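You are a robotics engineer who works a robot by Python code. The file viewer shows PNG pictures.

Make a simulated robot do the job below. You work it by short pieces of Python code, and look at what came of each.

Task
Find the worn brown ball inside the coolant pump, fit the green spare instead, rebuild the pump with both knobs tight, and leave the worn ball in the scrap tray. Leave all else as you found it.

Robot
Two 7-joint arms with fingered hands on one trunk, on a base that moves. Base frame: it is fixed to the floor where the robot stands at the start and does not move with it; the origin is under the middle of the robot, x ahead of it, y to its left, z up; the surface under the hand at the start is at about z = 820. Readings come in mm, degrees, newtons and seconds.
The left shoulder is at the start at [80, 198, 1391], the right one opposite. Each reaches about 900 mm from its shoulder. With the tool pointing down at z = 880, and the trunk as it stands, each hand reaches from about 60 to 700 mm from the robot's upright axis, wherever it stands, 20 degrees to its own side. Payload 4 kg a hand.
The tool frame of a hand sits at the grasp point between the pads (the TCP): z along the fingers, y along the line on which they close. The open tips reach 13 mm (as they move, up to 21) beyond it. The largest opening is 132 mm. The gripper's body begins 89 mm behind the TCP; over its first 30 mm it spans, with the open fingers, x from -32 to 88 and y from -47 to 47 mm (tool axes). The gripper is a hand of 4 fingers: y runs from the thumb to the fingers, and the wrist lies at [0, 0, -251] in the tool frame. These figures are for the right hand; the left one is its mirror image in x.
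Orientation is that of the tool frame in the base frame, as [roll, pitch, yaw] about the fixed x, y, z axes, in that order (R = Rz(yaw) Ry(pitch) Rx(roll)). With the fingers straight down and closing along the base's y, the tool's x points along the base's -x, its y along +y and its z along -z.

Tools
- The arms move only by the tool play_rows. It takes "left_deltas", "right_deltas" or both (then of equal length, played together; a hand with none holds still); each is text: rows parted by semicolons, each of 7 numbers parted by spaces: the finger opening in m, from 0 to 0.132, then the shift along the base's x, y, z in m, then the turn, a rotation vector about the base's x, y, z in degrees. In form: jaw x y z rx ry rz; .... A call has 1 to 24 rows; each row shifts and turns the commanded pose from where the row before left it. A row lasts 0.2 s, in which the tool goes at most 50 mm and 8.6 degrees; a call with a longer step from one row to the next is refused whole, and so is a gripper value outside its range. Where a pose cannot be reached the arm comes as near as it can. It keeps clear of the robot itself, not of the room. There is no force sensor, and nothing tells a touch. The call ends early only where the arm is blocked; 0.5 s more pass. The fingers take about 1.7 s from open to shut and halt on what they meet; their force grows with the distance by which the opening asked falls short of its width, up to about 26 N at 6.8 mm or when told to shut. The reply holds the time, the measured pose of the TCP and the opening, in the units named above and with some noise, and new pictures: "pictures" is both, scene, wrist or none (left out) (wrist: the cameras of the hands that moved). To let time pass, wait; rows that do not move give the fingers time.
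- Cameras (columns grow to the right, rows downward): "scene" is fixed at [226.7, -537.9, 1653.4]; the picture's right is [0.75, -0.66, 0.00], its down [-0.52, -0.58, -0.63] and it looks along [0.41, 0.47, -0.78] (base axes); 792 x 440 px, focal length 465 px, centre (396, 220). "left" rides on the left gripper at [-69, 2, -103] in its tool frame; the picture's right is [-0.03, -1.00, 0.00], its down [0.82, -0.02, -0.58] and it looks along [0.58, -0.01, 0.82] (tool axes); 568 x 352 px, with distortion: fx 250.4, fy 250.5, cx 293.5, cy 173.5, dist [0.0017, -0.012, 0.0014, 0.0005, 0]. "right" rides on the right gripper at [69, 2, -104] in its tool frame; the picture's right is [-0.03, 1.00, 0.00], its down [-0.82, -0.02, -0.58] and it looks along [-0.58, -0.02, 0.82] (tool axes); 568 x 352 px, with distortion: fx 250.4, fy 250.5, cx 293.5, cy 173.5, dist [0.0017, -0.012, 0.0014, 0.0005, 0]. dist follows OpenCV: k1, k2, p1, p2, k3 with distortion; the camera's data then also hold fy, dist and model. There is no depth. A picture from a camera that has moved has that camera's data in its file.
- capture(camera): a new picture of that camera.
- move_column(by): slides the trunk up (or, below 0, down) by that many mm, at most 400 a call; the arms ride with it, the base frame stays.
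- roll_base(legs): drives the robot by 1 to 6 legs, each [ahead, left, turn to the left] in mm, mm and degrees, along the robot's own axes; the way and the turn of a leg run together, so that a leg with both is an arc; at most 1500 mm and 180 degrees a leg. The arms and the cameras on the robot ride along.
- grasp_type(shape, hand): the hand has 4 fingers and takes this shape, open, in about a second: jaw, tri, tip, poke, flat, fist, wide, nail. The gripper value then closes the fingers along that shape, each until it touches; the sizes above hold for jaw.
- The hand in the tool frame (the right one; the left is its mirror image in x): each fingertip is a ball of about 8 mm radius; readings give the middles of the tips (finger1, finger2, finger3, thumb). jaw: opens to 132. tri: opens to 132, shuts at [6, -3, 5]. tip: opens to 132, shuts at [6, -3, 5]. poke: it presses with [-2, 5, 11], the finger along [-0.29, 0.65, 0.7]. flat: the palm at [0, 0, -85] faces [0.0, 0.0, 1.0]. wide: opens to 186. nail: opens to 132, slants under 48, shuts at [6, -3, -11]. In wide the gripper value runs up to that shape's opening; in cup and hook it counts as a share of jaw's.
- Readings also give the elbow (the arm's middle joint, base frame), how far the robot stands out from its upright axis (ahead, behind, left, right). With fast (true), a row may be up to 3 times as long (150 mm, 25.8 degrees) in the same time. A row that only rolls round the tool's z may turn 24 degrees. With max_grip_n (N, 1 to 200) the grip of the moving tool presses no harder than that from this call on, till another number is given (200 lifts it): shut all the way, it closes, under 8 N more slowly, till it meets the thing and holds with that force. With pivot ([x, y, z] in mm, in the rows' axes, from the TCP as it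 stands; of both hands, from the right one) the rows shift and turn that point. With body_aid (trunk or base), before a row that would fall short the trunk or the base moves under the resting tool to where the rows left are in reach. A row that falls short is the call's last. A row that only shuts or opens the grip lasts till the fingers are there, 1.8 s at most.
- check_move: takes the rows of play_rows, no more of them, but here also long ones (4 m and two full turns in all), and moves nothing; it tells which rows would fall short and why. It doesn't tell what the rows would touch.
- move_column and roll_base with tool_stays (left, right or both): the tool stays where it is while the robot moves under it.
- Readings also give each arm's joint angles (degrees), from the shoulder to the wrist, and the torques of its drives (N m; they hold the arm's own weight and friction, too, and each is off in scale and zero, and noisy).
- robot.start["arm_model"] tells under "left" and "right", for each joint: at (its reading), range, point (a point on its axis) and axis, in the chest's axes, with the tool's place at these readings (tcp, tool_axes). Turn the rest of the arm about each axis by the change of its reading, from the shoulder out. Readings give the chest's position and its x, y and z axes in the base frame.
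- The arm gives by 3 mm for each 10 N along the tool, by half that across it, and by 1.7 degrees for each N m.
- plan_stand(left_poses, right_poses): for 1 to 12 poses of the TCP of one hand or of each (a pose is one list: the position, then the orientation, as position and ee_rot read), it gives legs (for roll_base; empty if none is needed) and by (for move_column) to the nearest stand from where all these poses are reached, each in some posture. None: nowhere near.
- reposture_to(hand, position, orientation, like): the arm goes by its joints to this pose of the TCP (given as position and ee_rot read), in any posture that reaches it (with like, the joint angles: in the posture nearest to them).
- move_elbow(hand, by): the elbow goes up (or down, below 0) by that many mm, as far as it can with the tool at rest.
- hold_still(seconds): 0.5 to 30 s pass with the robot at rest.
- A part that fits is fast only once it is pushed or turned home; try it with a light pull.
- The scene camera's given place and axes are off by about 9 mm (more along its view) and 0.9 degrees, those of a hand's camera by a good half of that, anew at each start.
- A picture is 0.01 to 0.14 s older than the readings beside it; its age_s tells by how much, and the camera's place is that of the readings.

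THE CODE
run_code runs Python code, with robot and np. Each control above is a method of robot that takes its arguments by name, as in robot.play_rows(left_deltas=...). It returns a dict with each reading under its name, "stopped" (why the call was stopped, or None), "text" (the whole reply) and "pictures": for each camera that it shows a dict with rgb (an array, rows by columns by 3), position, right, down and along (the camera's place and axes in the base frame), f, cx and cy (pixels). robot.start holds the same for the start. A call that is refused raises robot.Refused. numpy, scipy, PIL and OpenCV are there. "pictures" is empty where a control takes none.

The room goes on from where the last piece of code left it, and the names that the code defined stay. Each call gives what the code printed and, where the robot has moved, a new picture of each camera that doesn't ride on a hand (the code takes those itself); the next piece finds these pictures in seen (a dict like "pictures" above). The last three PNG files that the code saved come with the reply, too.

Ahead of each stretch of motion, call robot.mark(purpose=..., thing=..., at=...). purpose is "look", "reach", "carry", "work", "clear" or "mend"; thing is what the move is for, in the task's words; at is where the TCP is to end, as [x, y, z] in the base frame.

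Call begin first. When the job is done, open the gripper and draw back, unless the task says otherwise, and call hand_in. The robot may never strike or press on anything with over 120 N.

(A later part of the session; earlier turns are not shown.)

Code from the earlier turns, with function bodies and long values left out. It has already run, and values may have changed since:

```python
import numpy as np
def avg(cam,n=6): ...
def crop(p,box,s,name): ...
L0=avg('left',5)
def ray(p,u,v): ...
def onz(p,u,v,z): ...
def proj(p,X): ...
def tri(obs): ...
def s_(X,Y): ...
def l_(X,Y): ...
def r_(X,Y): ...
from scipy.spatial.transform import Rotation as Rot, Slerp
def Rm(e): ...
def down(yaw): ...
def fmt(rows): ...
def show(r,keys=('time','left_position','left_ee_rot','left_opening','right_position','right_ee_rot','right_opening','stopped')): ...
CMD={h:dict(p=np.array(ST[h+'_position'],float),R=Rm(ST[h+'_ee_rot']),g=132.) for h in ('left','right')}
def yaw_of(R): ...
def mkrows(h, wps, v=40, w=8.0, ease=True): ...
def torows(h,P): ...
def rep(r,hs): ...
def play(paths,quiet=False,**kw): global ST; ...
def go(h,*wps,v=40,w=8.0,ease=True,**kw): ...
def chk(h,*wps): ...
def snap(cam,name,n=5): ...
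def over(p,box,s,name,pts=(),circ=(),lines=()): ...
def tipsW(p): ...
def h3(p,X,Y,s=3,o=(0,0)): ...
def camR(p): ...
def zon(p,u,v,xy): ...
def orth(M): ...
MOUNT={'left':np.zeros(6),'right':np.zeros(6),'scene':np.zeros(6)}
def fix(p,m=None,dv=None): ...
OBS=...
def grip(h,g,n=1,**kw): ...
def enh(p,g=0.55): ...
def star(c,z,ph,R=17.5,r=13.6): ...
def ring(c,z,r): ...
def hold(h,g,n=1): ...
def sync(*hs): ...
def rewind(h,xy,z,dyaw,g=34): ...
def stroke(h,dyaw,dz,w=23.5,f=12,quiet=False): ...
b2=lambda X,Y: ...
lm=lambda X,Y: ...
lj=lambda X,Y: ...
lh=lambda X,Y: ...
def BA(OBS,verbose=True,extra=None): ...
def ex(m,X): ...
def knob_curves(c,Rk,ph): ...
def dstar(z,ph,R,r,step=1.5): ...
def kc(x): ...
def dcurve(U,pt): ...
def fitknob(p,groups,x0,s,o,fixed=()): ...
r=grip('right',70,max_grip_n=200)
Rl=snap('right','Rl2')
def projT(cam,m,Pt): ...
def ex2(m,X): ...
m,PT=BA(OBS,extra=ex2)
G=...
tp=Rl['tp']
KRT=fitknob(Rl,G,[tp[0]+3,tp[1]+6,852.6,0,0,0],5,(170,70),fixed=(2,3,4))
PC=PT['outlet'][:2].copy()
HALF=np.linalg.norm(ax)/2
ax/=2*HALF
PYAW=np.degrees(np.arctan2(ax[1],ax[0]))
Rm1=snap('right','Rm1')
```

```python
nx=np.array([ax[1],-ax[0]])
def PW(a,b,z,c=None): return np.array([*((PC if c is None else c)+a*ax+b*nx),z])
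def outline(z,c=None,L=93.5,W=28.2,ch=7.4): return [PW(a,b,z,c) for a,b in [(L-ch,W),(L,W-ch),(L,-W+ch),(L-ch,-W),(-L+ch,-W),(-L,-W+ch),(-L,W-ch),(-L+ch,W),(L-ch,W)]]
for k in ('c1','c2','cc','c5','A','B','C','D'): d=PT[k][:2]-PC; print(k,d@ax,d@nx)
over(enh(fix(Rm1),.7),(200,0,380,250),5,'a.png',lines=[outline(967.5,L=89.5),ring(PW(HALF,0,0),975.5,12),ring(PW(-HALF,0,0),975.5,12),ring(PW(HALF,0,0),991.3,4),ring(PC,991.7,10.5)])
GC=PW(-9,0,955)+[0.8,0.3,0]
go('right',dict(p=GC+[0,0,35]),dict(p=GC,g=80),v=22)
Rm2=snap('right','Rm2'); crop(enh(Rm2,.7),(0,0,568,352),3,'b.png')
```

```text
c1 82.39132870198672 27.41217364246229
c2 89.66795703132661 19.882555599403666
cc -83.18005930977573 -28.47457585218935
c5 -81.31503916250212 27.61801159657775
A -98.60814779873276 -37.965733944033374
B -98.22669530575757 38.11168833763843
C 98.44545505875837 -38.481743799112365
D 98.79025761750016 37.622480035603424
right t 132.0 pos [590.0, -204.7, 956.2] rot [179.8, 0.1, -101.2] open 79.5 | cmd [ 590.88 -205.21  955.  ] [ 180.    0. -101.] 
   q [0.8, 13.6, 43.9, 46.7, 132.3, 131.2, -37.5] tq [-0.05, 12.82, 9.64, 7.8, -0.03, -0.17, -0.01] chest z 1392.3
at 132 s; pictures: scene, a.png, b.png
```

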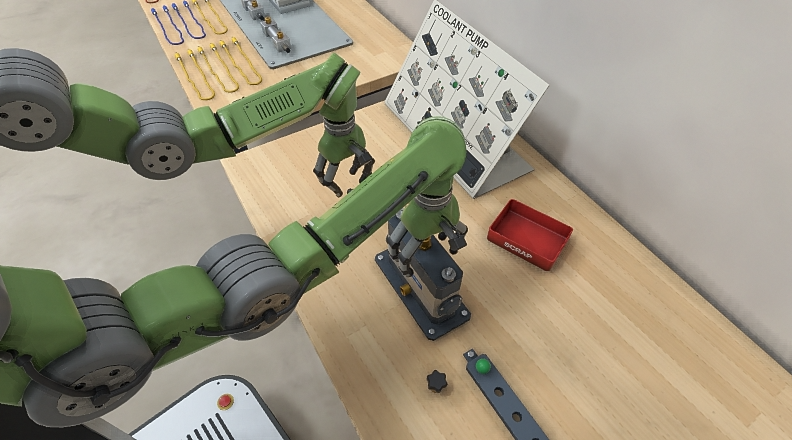

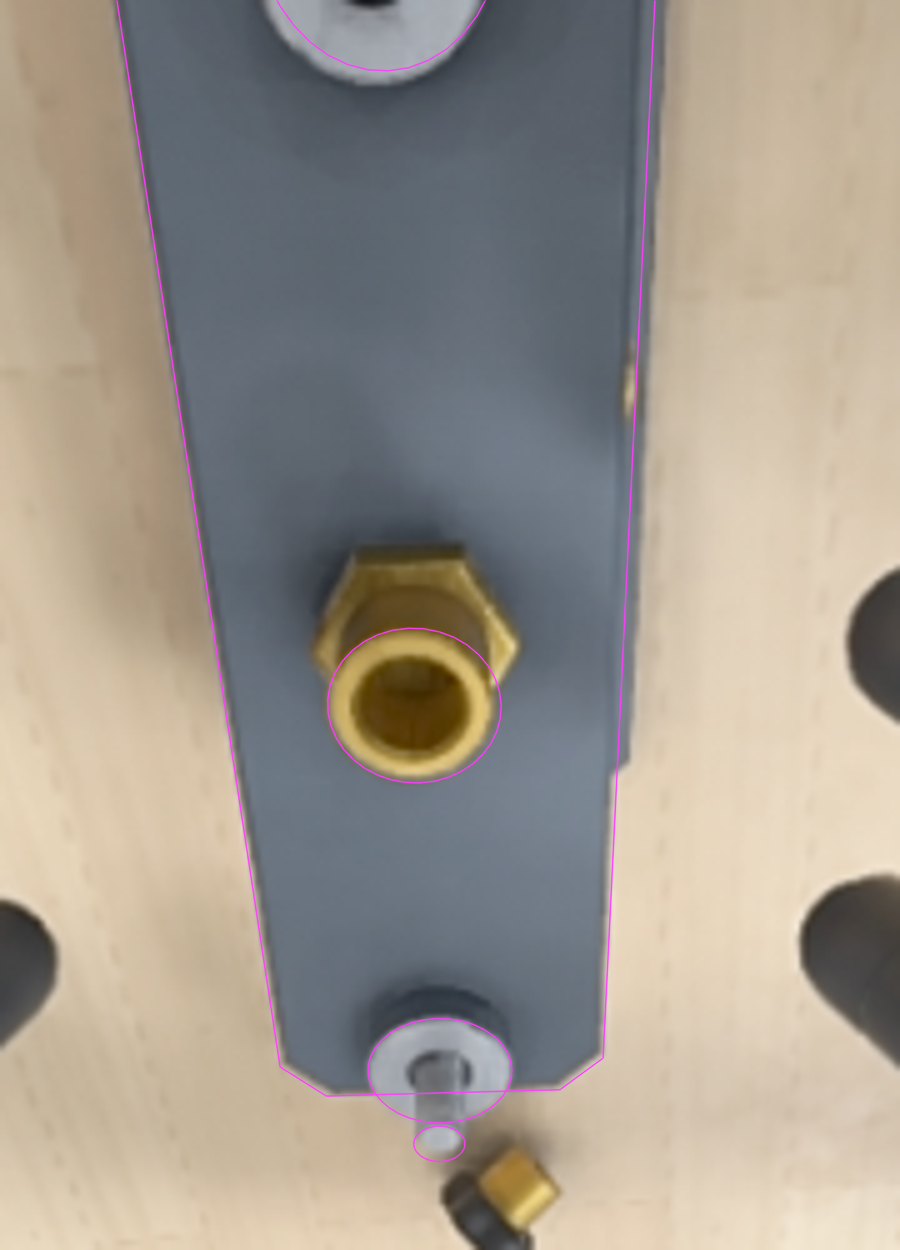

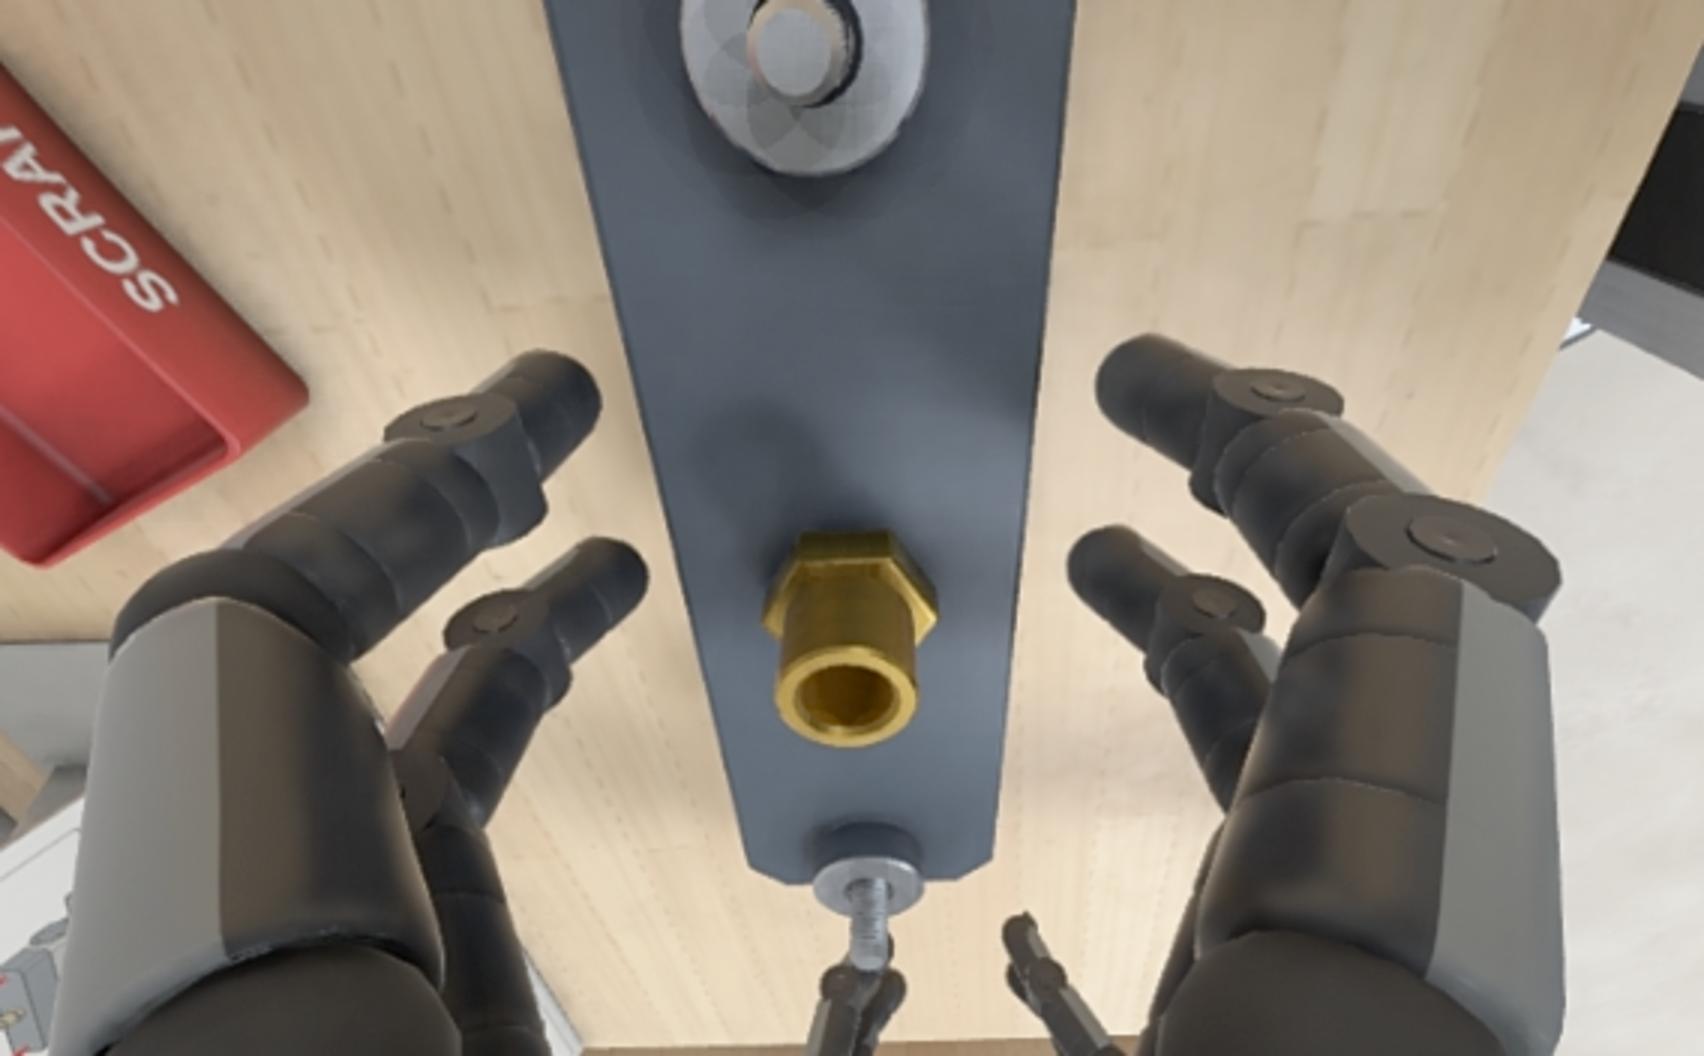

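```python
r=grip('right',0,max_grip_n=200); print(r['right_fingertips'])
Rn0=snap('right','Rn0')
robot.mark(purpose='carry',thing='pump cover',at=[455,-195,848])
r=go('right',dict(p=GC+[0,0,28]),v=7); print(r['right_fingertips'])
Rn1=snap('right','Rn1'); crop(enh(Rn0,.7),(170,0,400,352),3,'a.png'); crop(enh(Rn1,.7),(170,0,400,352),3,'b.png')
Sn=snap('scene','Sn'); crop(Sn,(360,180,500,350),6,'c.png')
```

```text
right t 134.4 pos [591.2, -205.1, 956.0] rot [179.8, 0.1, -101.1] open 45.8 | cmd [ 590.88 -205.21  955.  ] [ 180.    0. -101.] 
   q [0.8, 13.6, 43.9, 46.7, 132.3, 131.2, -37.5] tq [0.92, 12.74, 10.48, 8.39, -0.32, 0.02, -0.04] chest z 1393.2
[[18.8, 29.1, 3.8], [-17.9, 30.1, 4.3], [-17.1, -29.1, 4.3], [18.0, -29.6, 4.0]]
right t 135.8 pos [590.0, -205.3, 985.8] rot [179.7, 0.0, -101.2] open 45.5 | cmd [ 590.88 -205.21  983.  ] [ 180.    0. -101.] 
   q [0.6, 13.1, 48.9, 45.5, 128.1, 137.1, -41.4] tq [-0.49, 15.22, 12.18, 10.52, 0.01, 0.07, -0.03] chest z 1392.1
[[18.8, 29.1, 3.8], [-17.9, 30.1, 4.3], [-17.1, -29.1, 4.3], [18.0, -29.6, 4.0]]
at 136 s; pictures: scene, a.png, b.png, c.png
```

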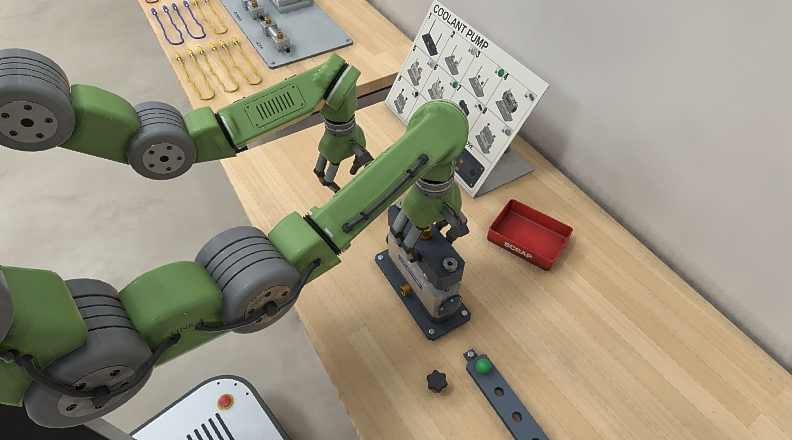

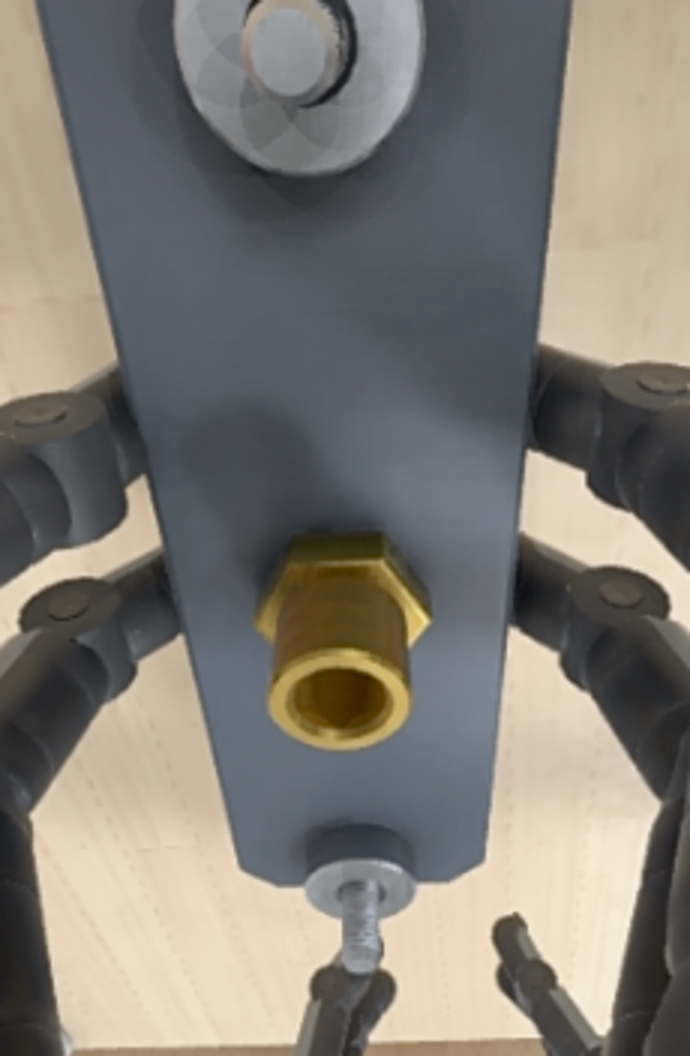

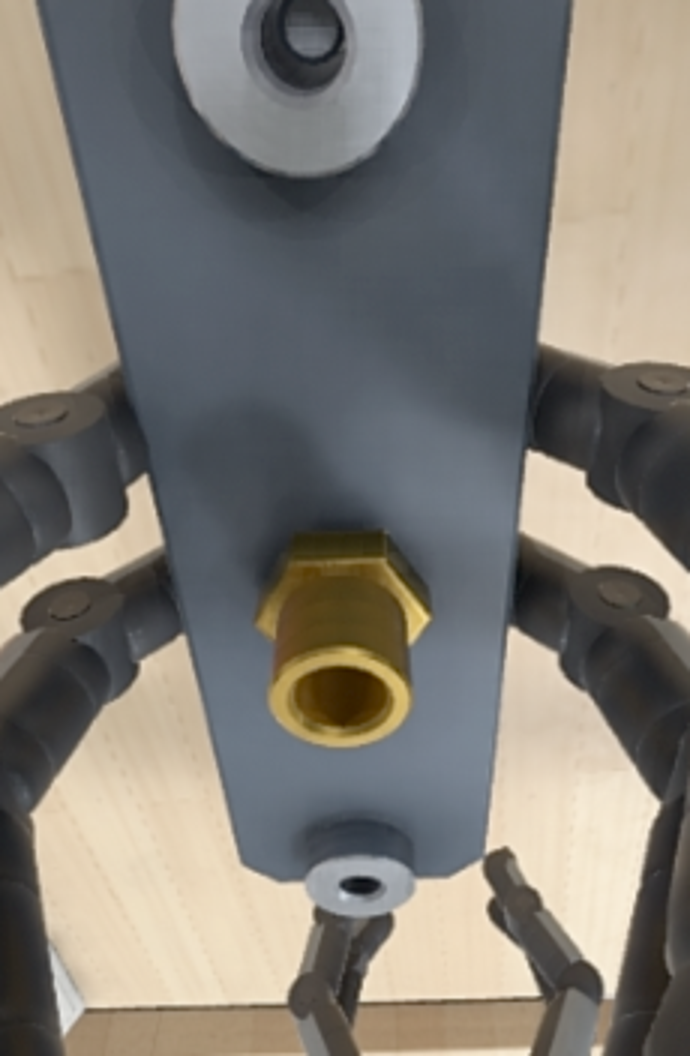

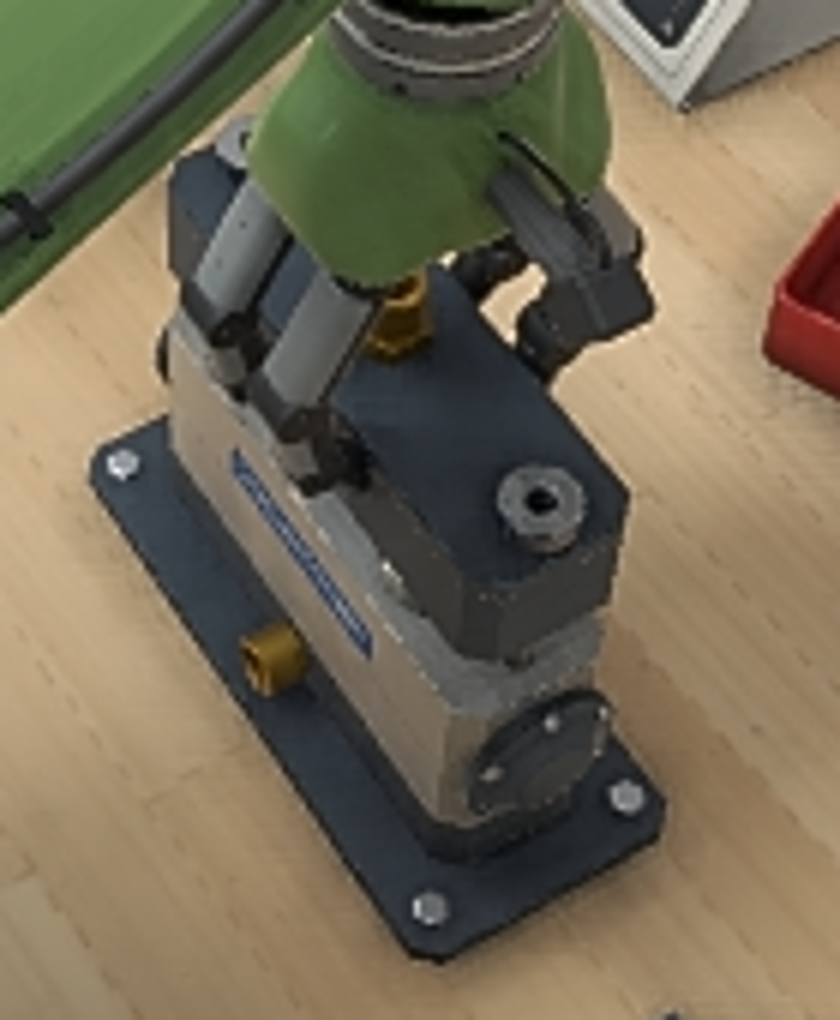

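```python
r=go('right',dict(p=GC+[0,0,69]),v=12); print(r['right_fingertips'])
Rn2=snap('right','Rn2',8); crop(enh(Rn2,.7),(0,0,568,352),3,'a.png'); crop(enh(Rn2,.5),(230,0,310,60),12,'b.png')
Sn=snap('scene','Sn2'); crop(Sn,(360,180,500,350),6,'c.png')
```

```text
right t 138.0 pos [591.1, -203.6, 1026.0] rot [179.7, 0.0, -101.2] open 45.5 | cmd [ 590.88 -205.21 1024.  ] [ 180.    0. -101.] 
   q [0.6, 12.6, 56.5, 42.2, 122.3, 144.8, -47.2] tq [-0.34, 14.54, 12.12, 10.82, -0.06, -0.02, -0.05] chest z 1392.1
[[18.8, 29.1, 3.8], [-17.9, 30.1, 4.3], [-17.1, -29.1, 4.3], [18.0, -29.6, 4.0]]
at 138 s; pictures: scene, a.png, b.png, c.png
```

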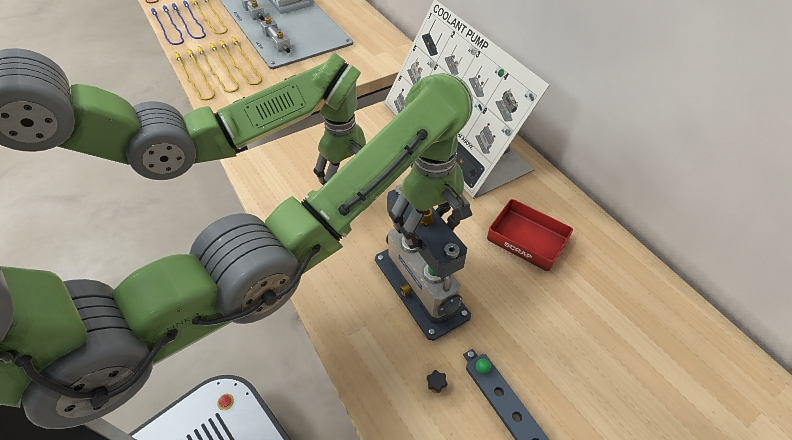

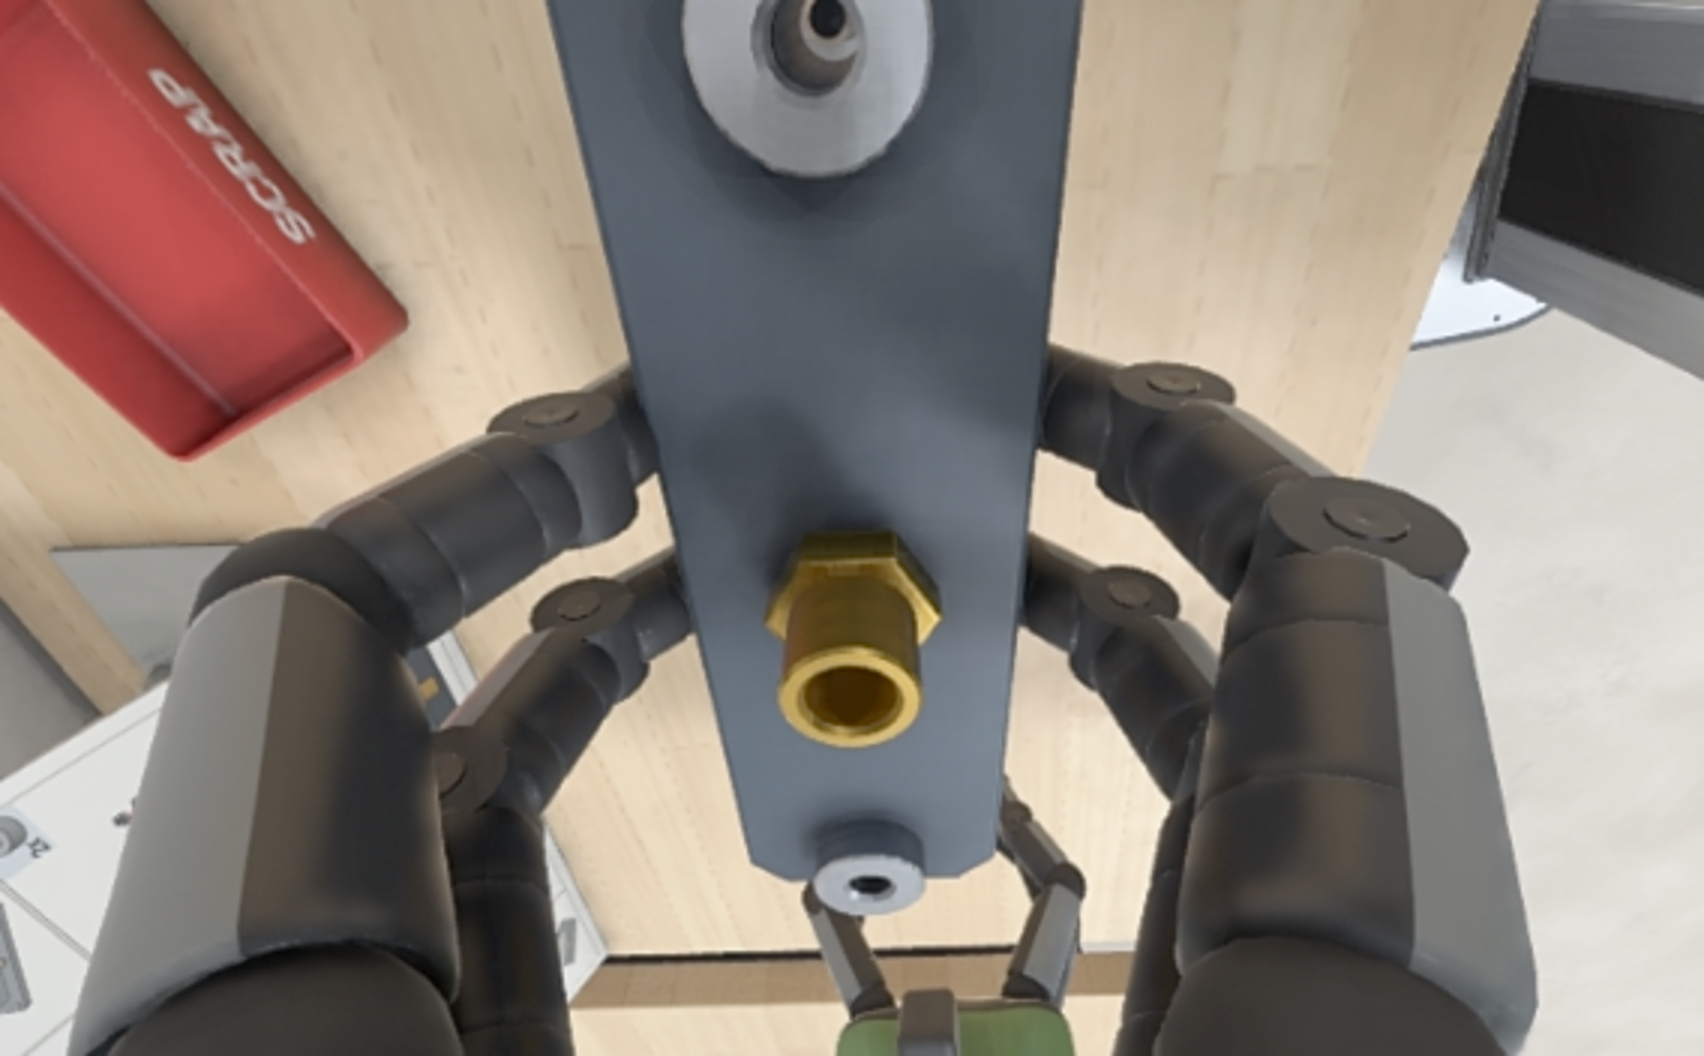

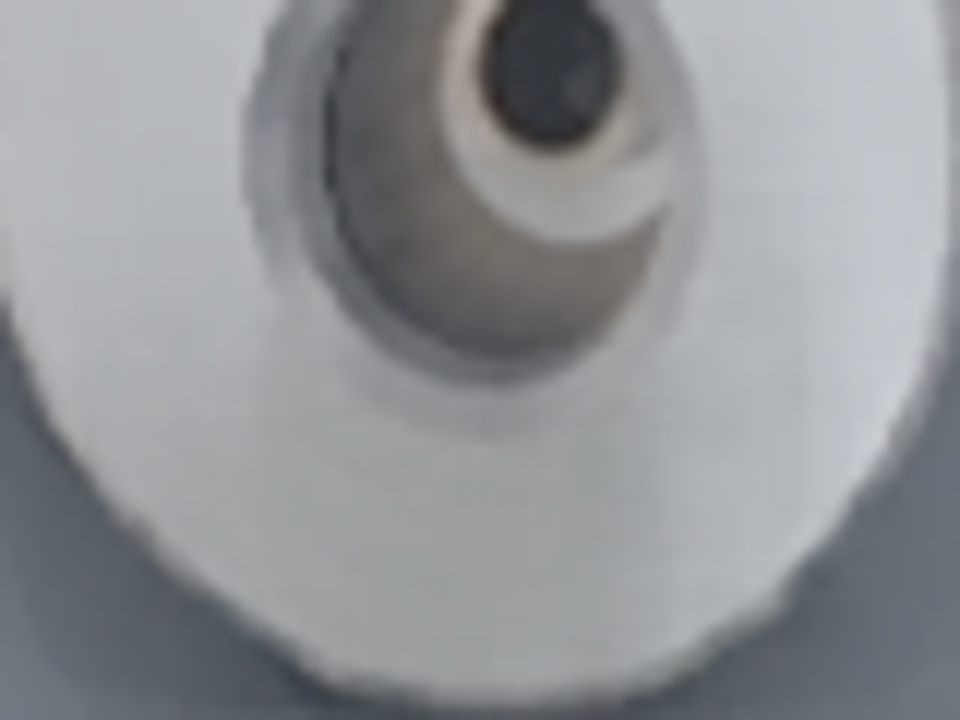

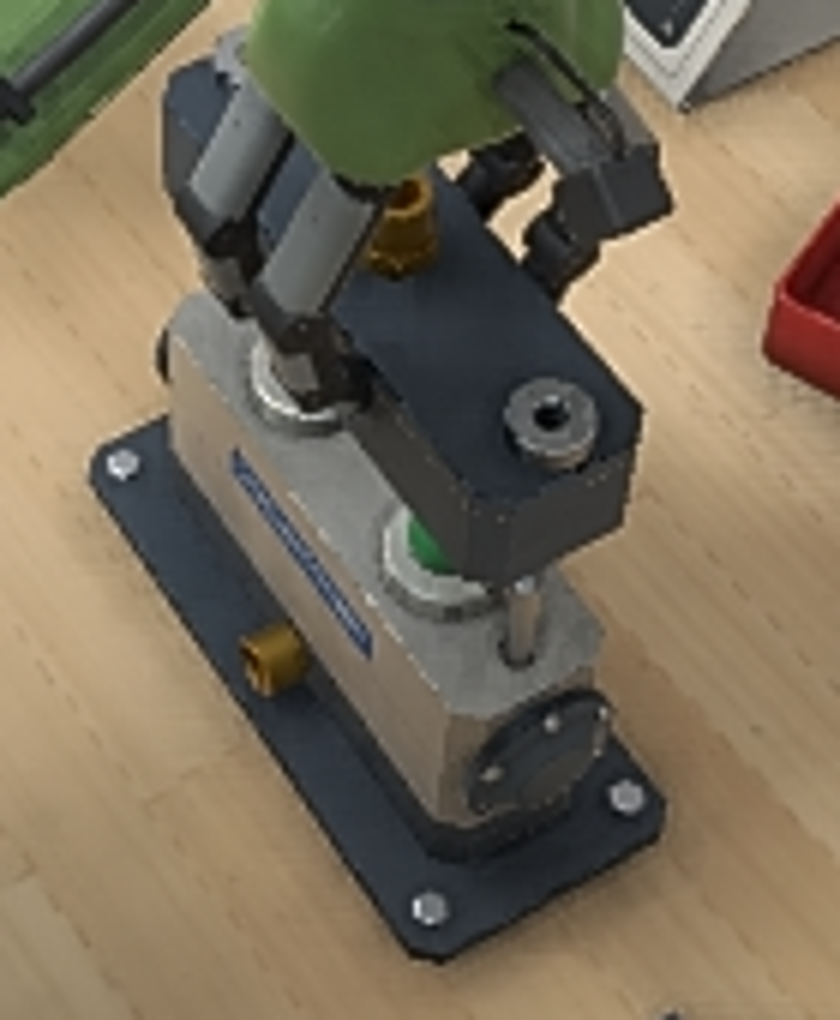

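```python
CT=PW(-9,-135,847.5)+[0.8,0.3,0]
r=go('right',dict(p=PW(-9,-4,1030),v=8),dict(p=PW(-9,-75,1026),v=22),dict(p=PW(-9,-125,975),v=25),dict(p=CT+[0,0,70],v=28),dict(p=CT+[0,0,10],v=22),dict(p=CT,v=5)); print(r['right_fingertips'])
Ro=snap('right','Ro'); crop(enh(Ro,.7),(0,0,568,352),3,'a.png')
Sn=snap('scene','Sn3'); crop(Sn,(340,180,500,350),6,'c.png')
```

```text
right t 141.2 pos [458.1, -177.2, 852.7] rot [179.9, 0.2, -101.2] open 45.4 | cmd [ 458.36 -179.45  847.5 ] [ 180.    0. -101.] 
   q [-2.9, -15.6, 44.4, 67.9, 139.8, 119.1, -26.3] tq [0.56, 6.79, 7.34, 7.45, -0.08, -0.51, -0.02] chest z 1395.7
[[18.8, 29.1, 3.8], [-17.9, 30.1, 4.3], [-17.1, -29.1, 4.3], [18.0, -29.6, 4.0]]
at 141 s; pictures: scene, a.png, c.png
```

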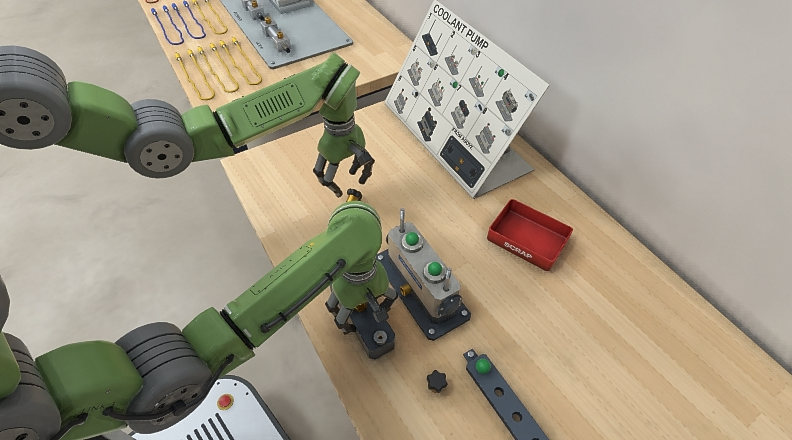

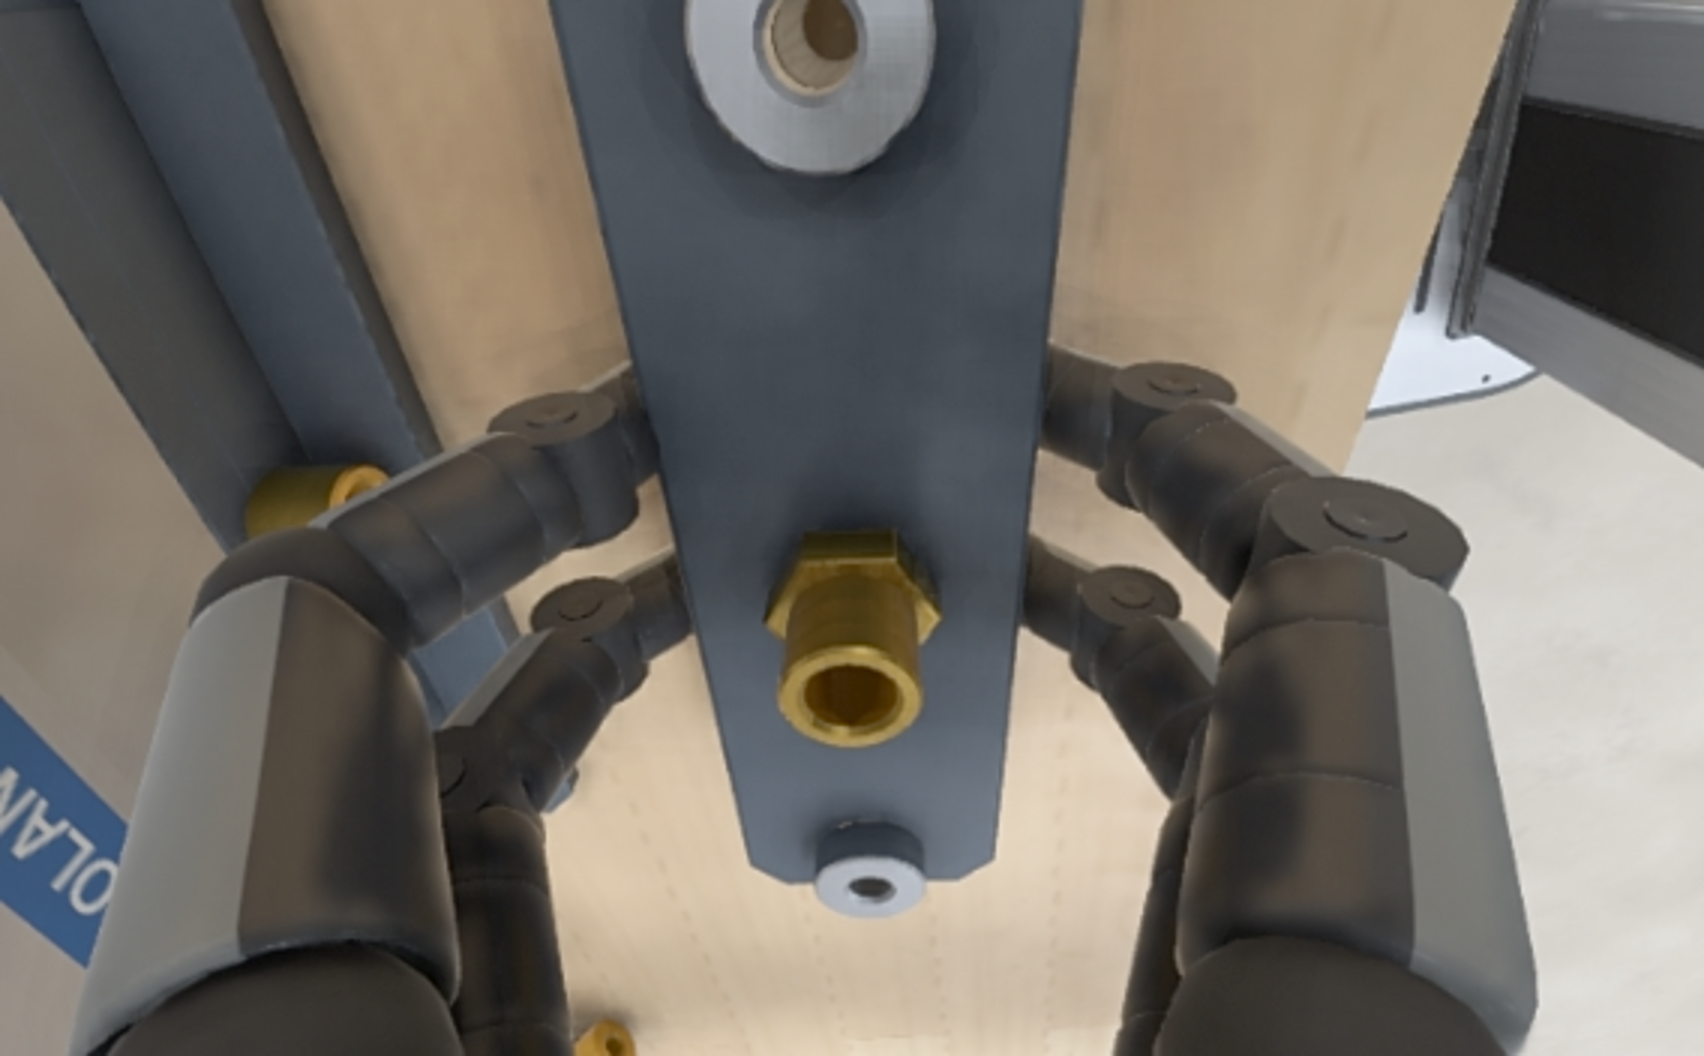

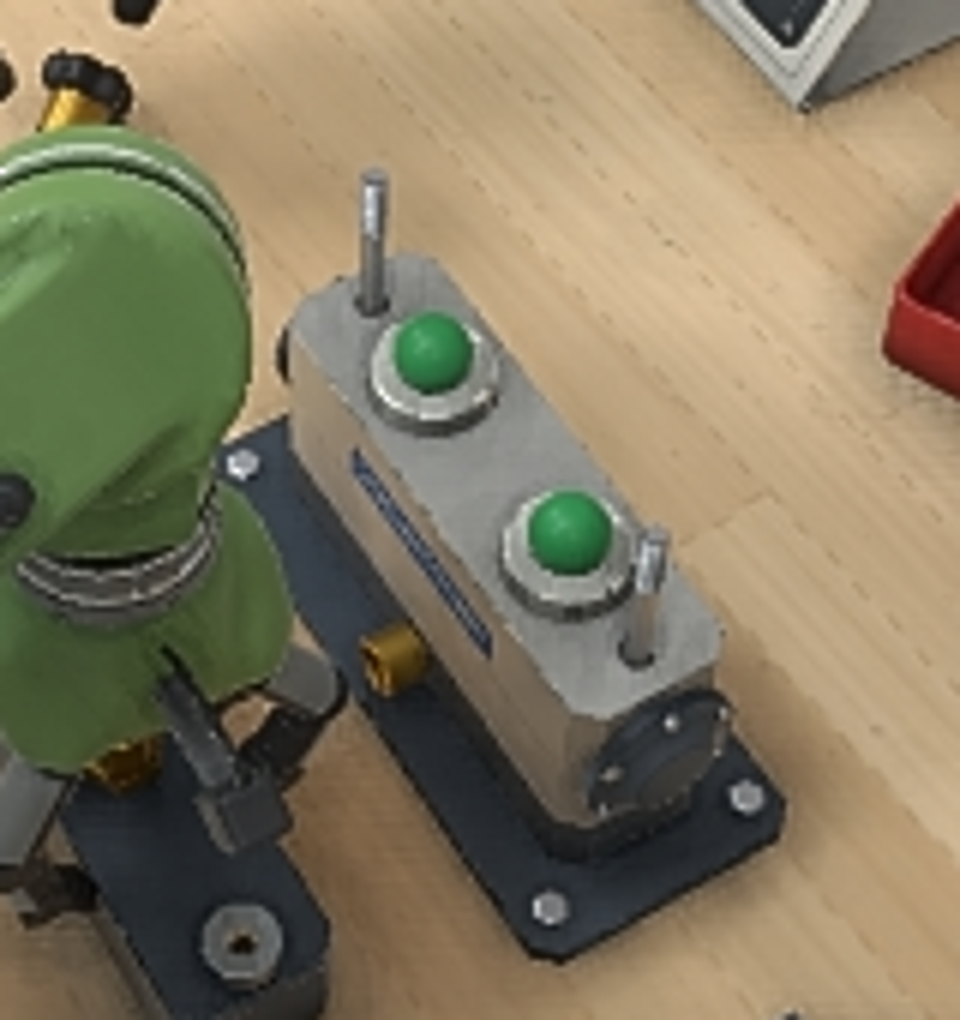

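```python
robot.mark(purpose='clear',thing='pump cover',at=[458,-179,905])
r=grip('right',80); Rcov=snap('right','Rcov')
GB=PW(-9,0,917)+[0.8,0.3,0]
robot.mark(purpose='reach',thing='pump body',at=GB.tolist())
r=go('right',dict(p=CT+[0,0,60],v=25),dict(p=PW(-9,-100,965)),dict(p=PW(-9,-55,992)),dict(p=GB+[0,0,72]),v=35)
Rp=snap('right','Rp'); crop(enh(Rp,.8),(0,0,568,352),3,'a.png')
```

```text
right t 143.4 pos [459.2, -178.7, 846.5] rot [179.8, 0.1, -101.2] open 80.4 | cmd [ 458.36 -179.45  847.5 ] [ 180.    0. -101.] 
   q [-2.9, -15.1, 43.7, 67.5, 140.2, 118.2, -25.9] tq [-0.07, 7.0, 8.0, 7.96, -0.07, -0.17, -0.02] chest z 1396.5
right t 145.7 pos [591.7, -207.1, 989.0] rot [179.7, 0.0, -101.1] open 79.9 | cmd [ 590.88 -205.21  989.  ] [ 180.    0. -101.] 
   q [0.9, 13.3, 49.0, 45.0, 128.3, 137.1, -41.6] tq [-0.33, 12.42, 9.8, 8.4, 0.02, -0.18, 0.01] chest z 1395.8
at 146 s; pictures: scene, a.png
```

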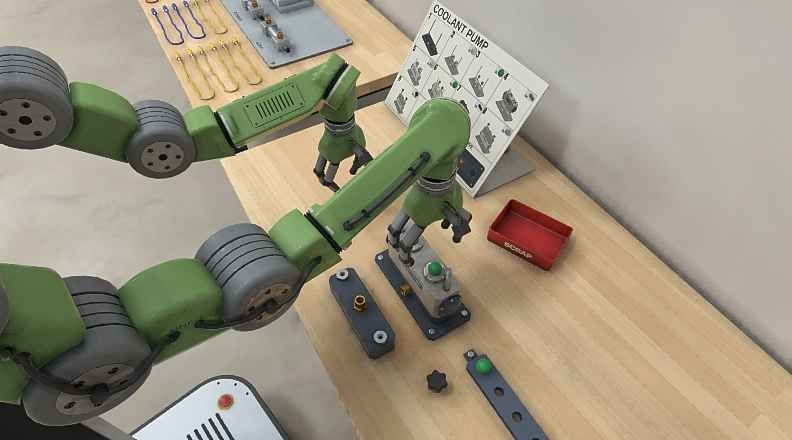

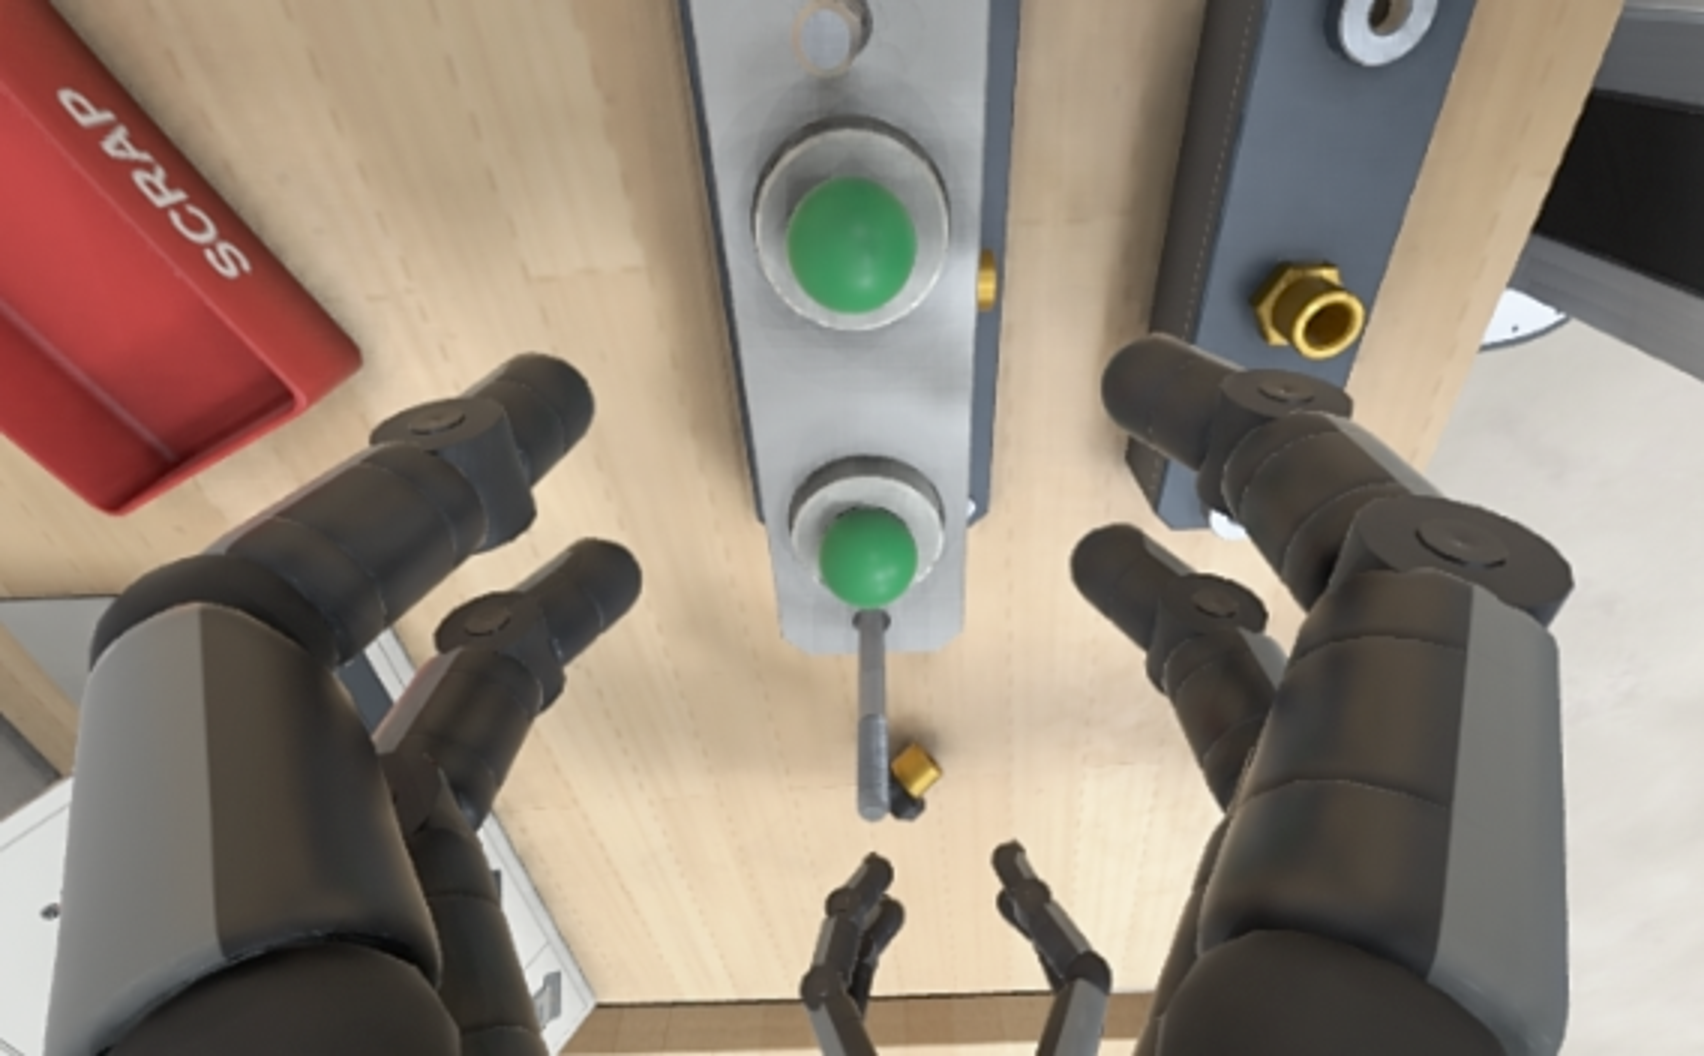

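```python
r=go('right',dict(p=GB+[-.5,0,20]),dict(p=GB+[-.5,0,0],v=14),v=25)
GB=CMD['right']['p'].copy()
r=grip('right',0,max_grip_n=200); print(r['right_fingertips'])
Rq0=snap('right','Rq0')
robot.mark(purpose='carry',thing='pump body',at=[410,-500,880])
r=go('right',dict(p=GB+[0,0,45]),v=9); print(r['right_fingertips'])
Rq1=snap('right','Rq1'); crop(enh(Rq0,.8),(170,0,400,352),3,'a.png'); crop(enh(Rq1,.8),(170,0,400,352),3,'b.png')
Sn=snap('scene','Sq1'); crop(Sn,(360,180,500,350),6,'c.png')
```

```text
right t 147.0 pos [589.2, -204.1, 917.3] rot [179.8, 0.0, -101.1] open 79.9 | cmd [ 590.38 -205.21  917.  ] [ 180.    0. -101.] 
   q [0.7, 14.8, 36.9, 47.3, 137.5, 122.9, -32.2] tq [-0.17, 11.78, 9.52, 8.92, -0.08, -0.15, -0.05] chest z 1395.8
right t 148.5 pos [589.2, -204.3, 917.7] rot [179.9, 0.1, -101.1] open 54.1 | cmd [ 590.38 -205.21  917.  ] [ 180.    0. -101.] 
   q [0.7, 14.8, 37.0, 47.4, 137.5, 122.9, -32.2] tq [-0.22, 12.37, 9.16, 7.86, 0.0, 0.36, 0.01] chest z 1395.4
[[17.6, 32.3, 4.7], [-17.6, 33.2, 5.2], [-18.1, -34.9, 5.4], [17.7, -35.1, 4.8]]
right t 150.2 pos [590.6, -204.8, 962.5] rot [179.8, 0.0, -101.1] open 47.3 | cmd [ 590.38 -205.21  962.  ] [ 180.    0. -101.] 
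   q [0.6, 13.4, 44.4, 47.0, 131.3, 132.5, -38.2] tq [0.36, 18.92, 14.53, 13.27, -0.1, -0.64, 0.0] chest z 1396.0
[[17.6, 27.9, 3.4], [-18.7, 28.3, 4.0], [-18.1, -31.2, 3.5], [17.7, -31.4, 3.2]]
at 150 s; pictures: scene, a.png, b.png, c.png
```

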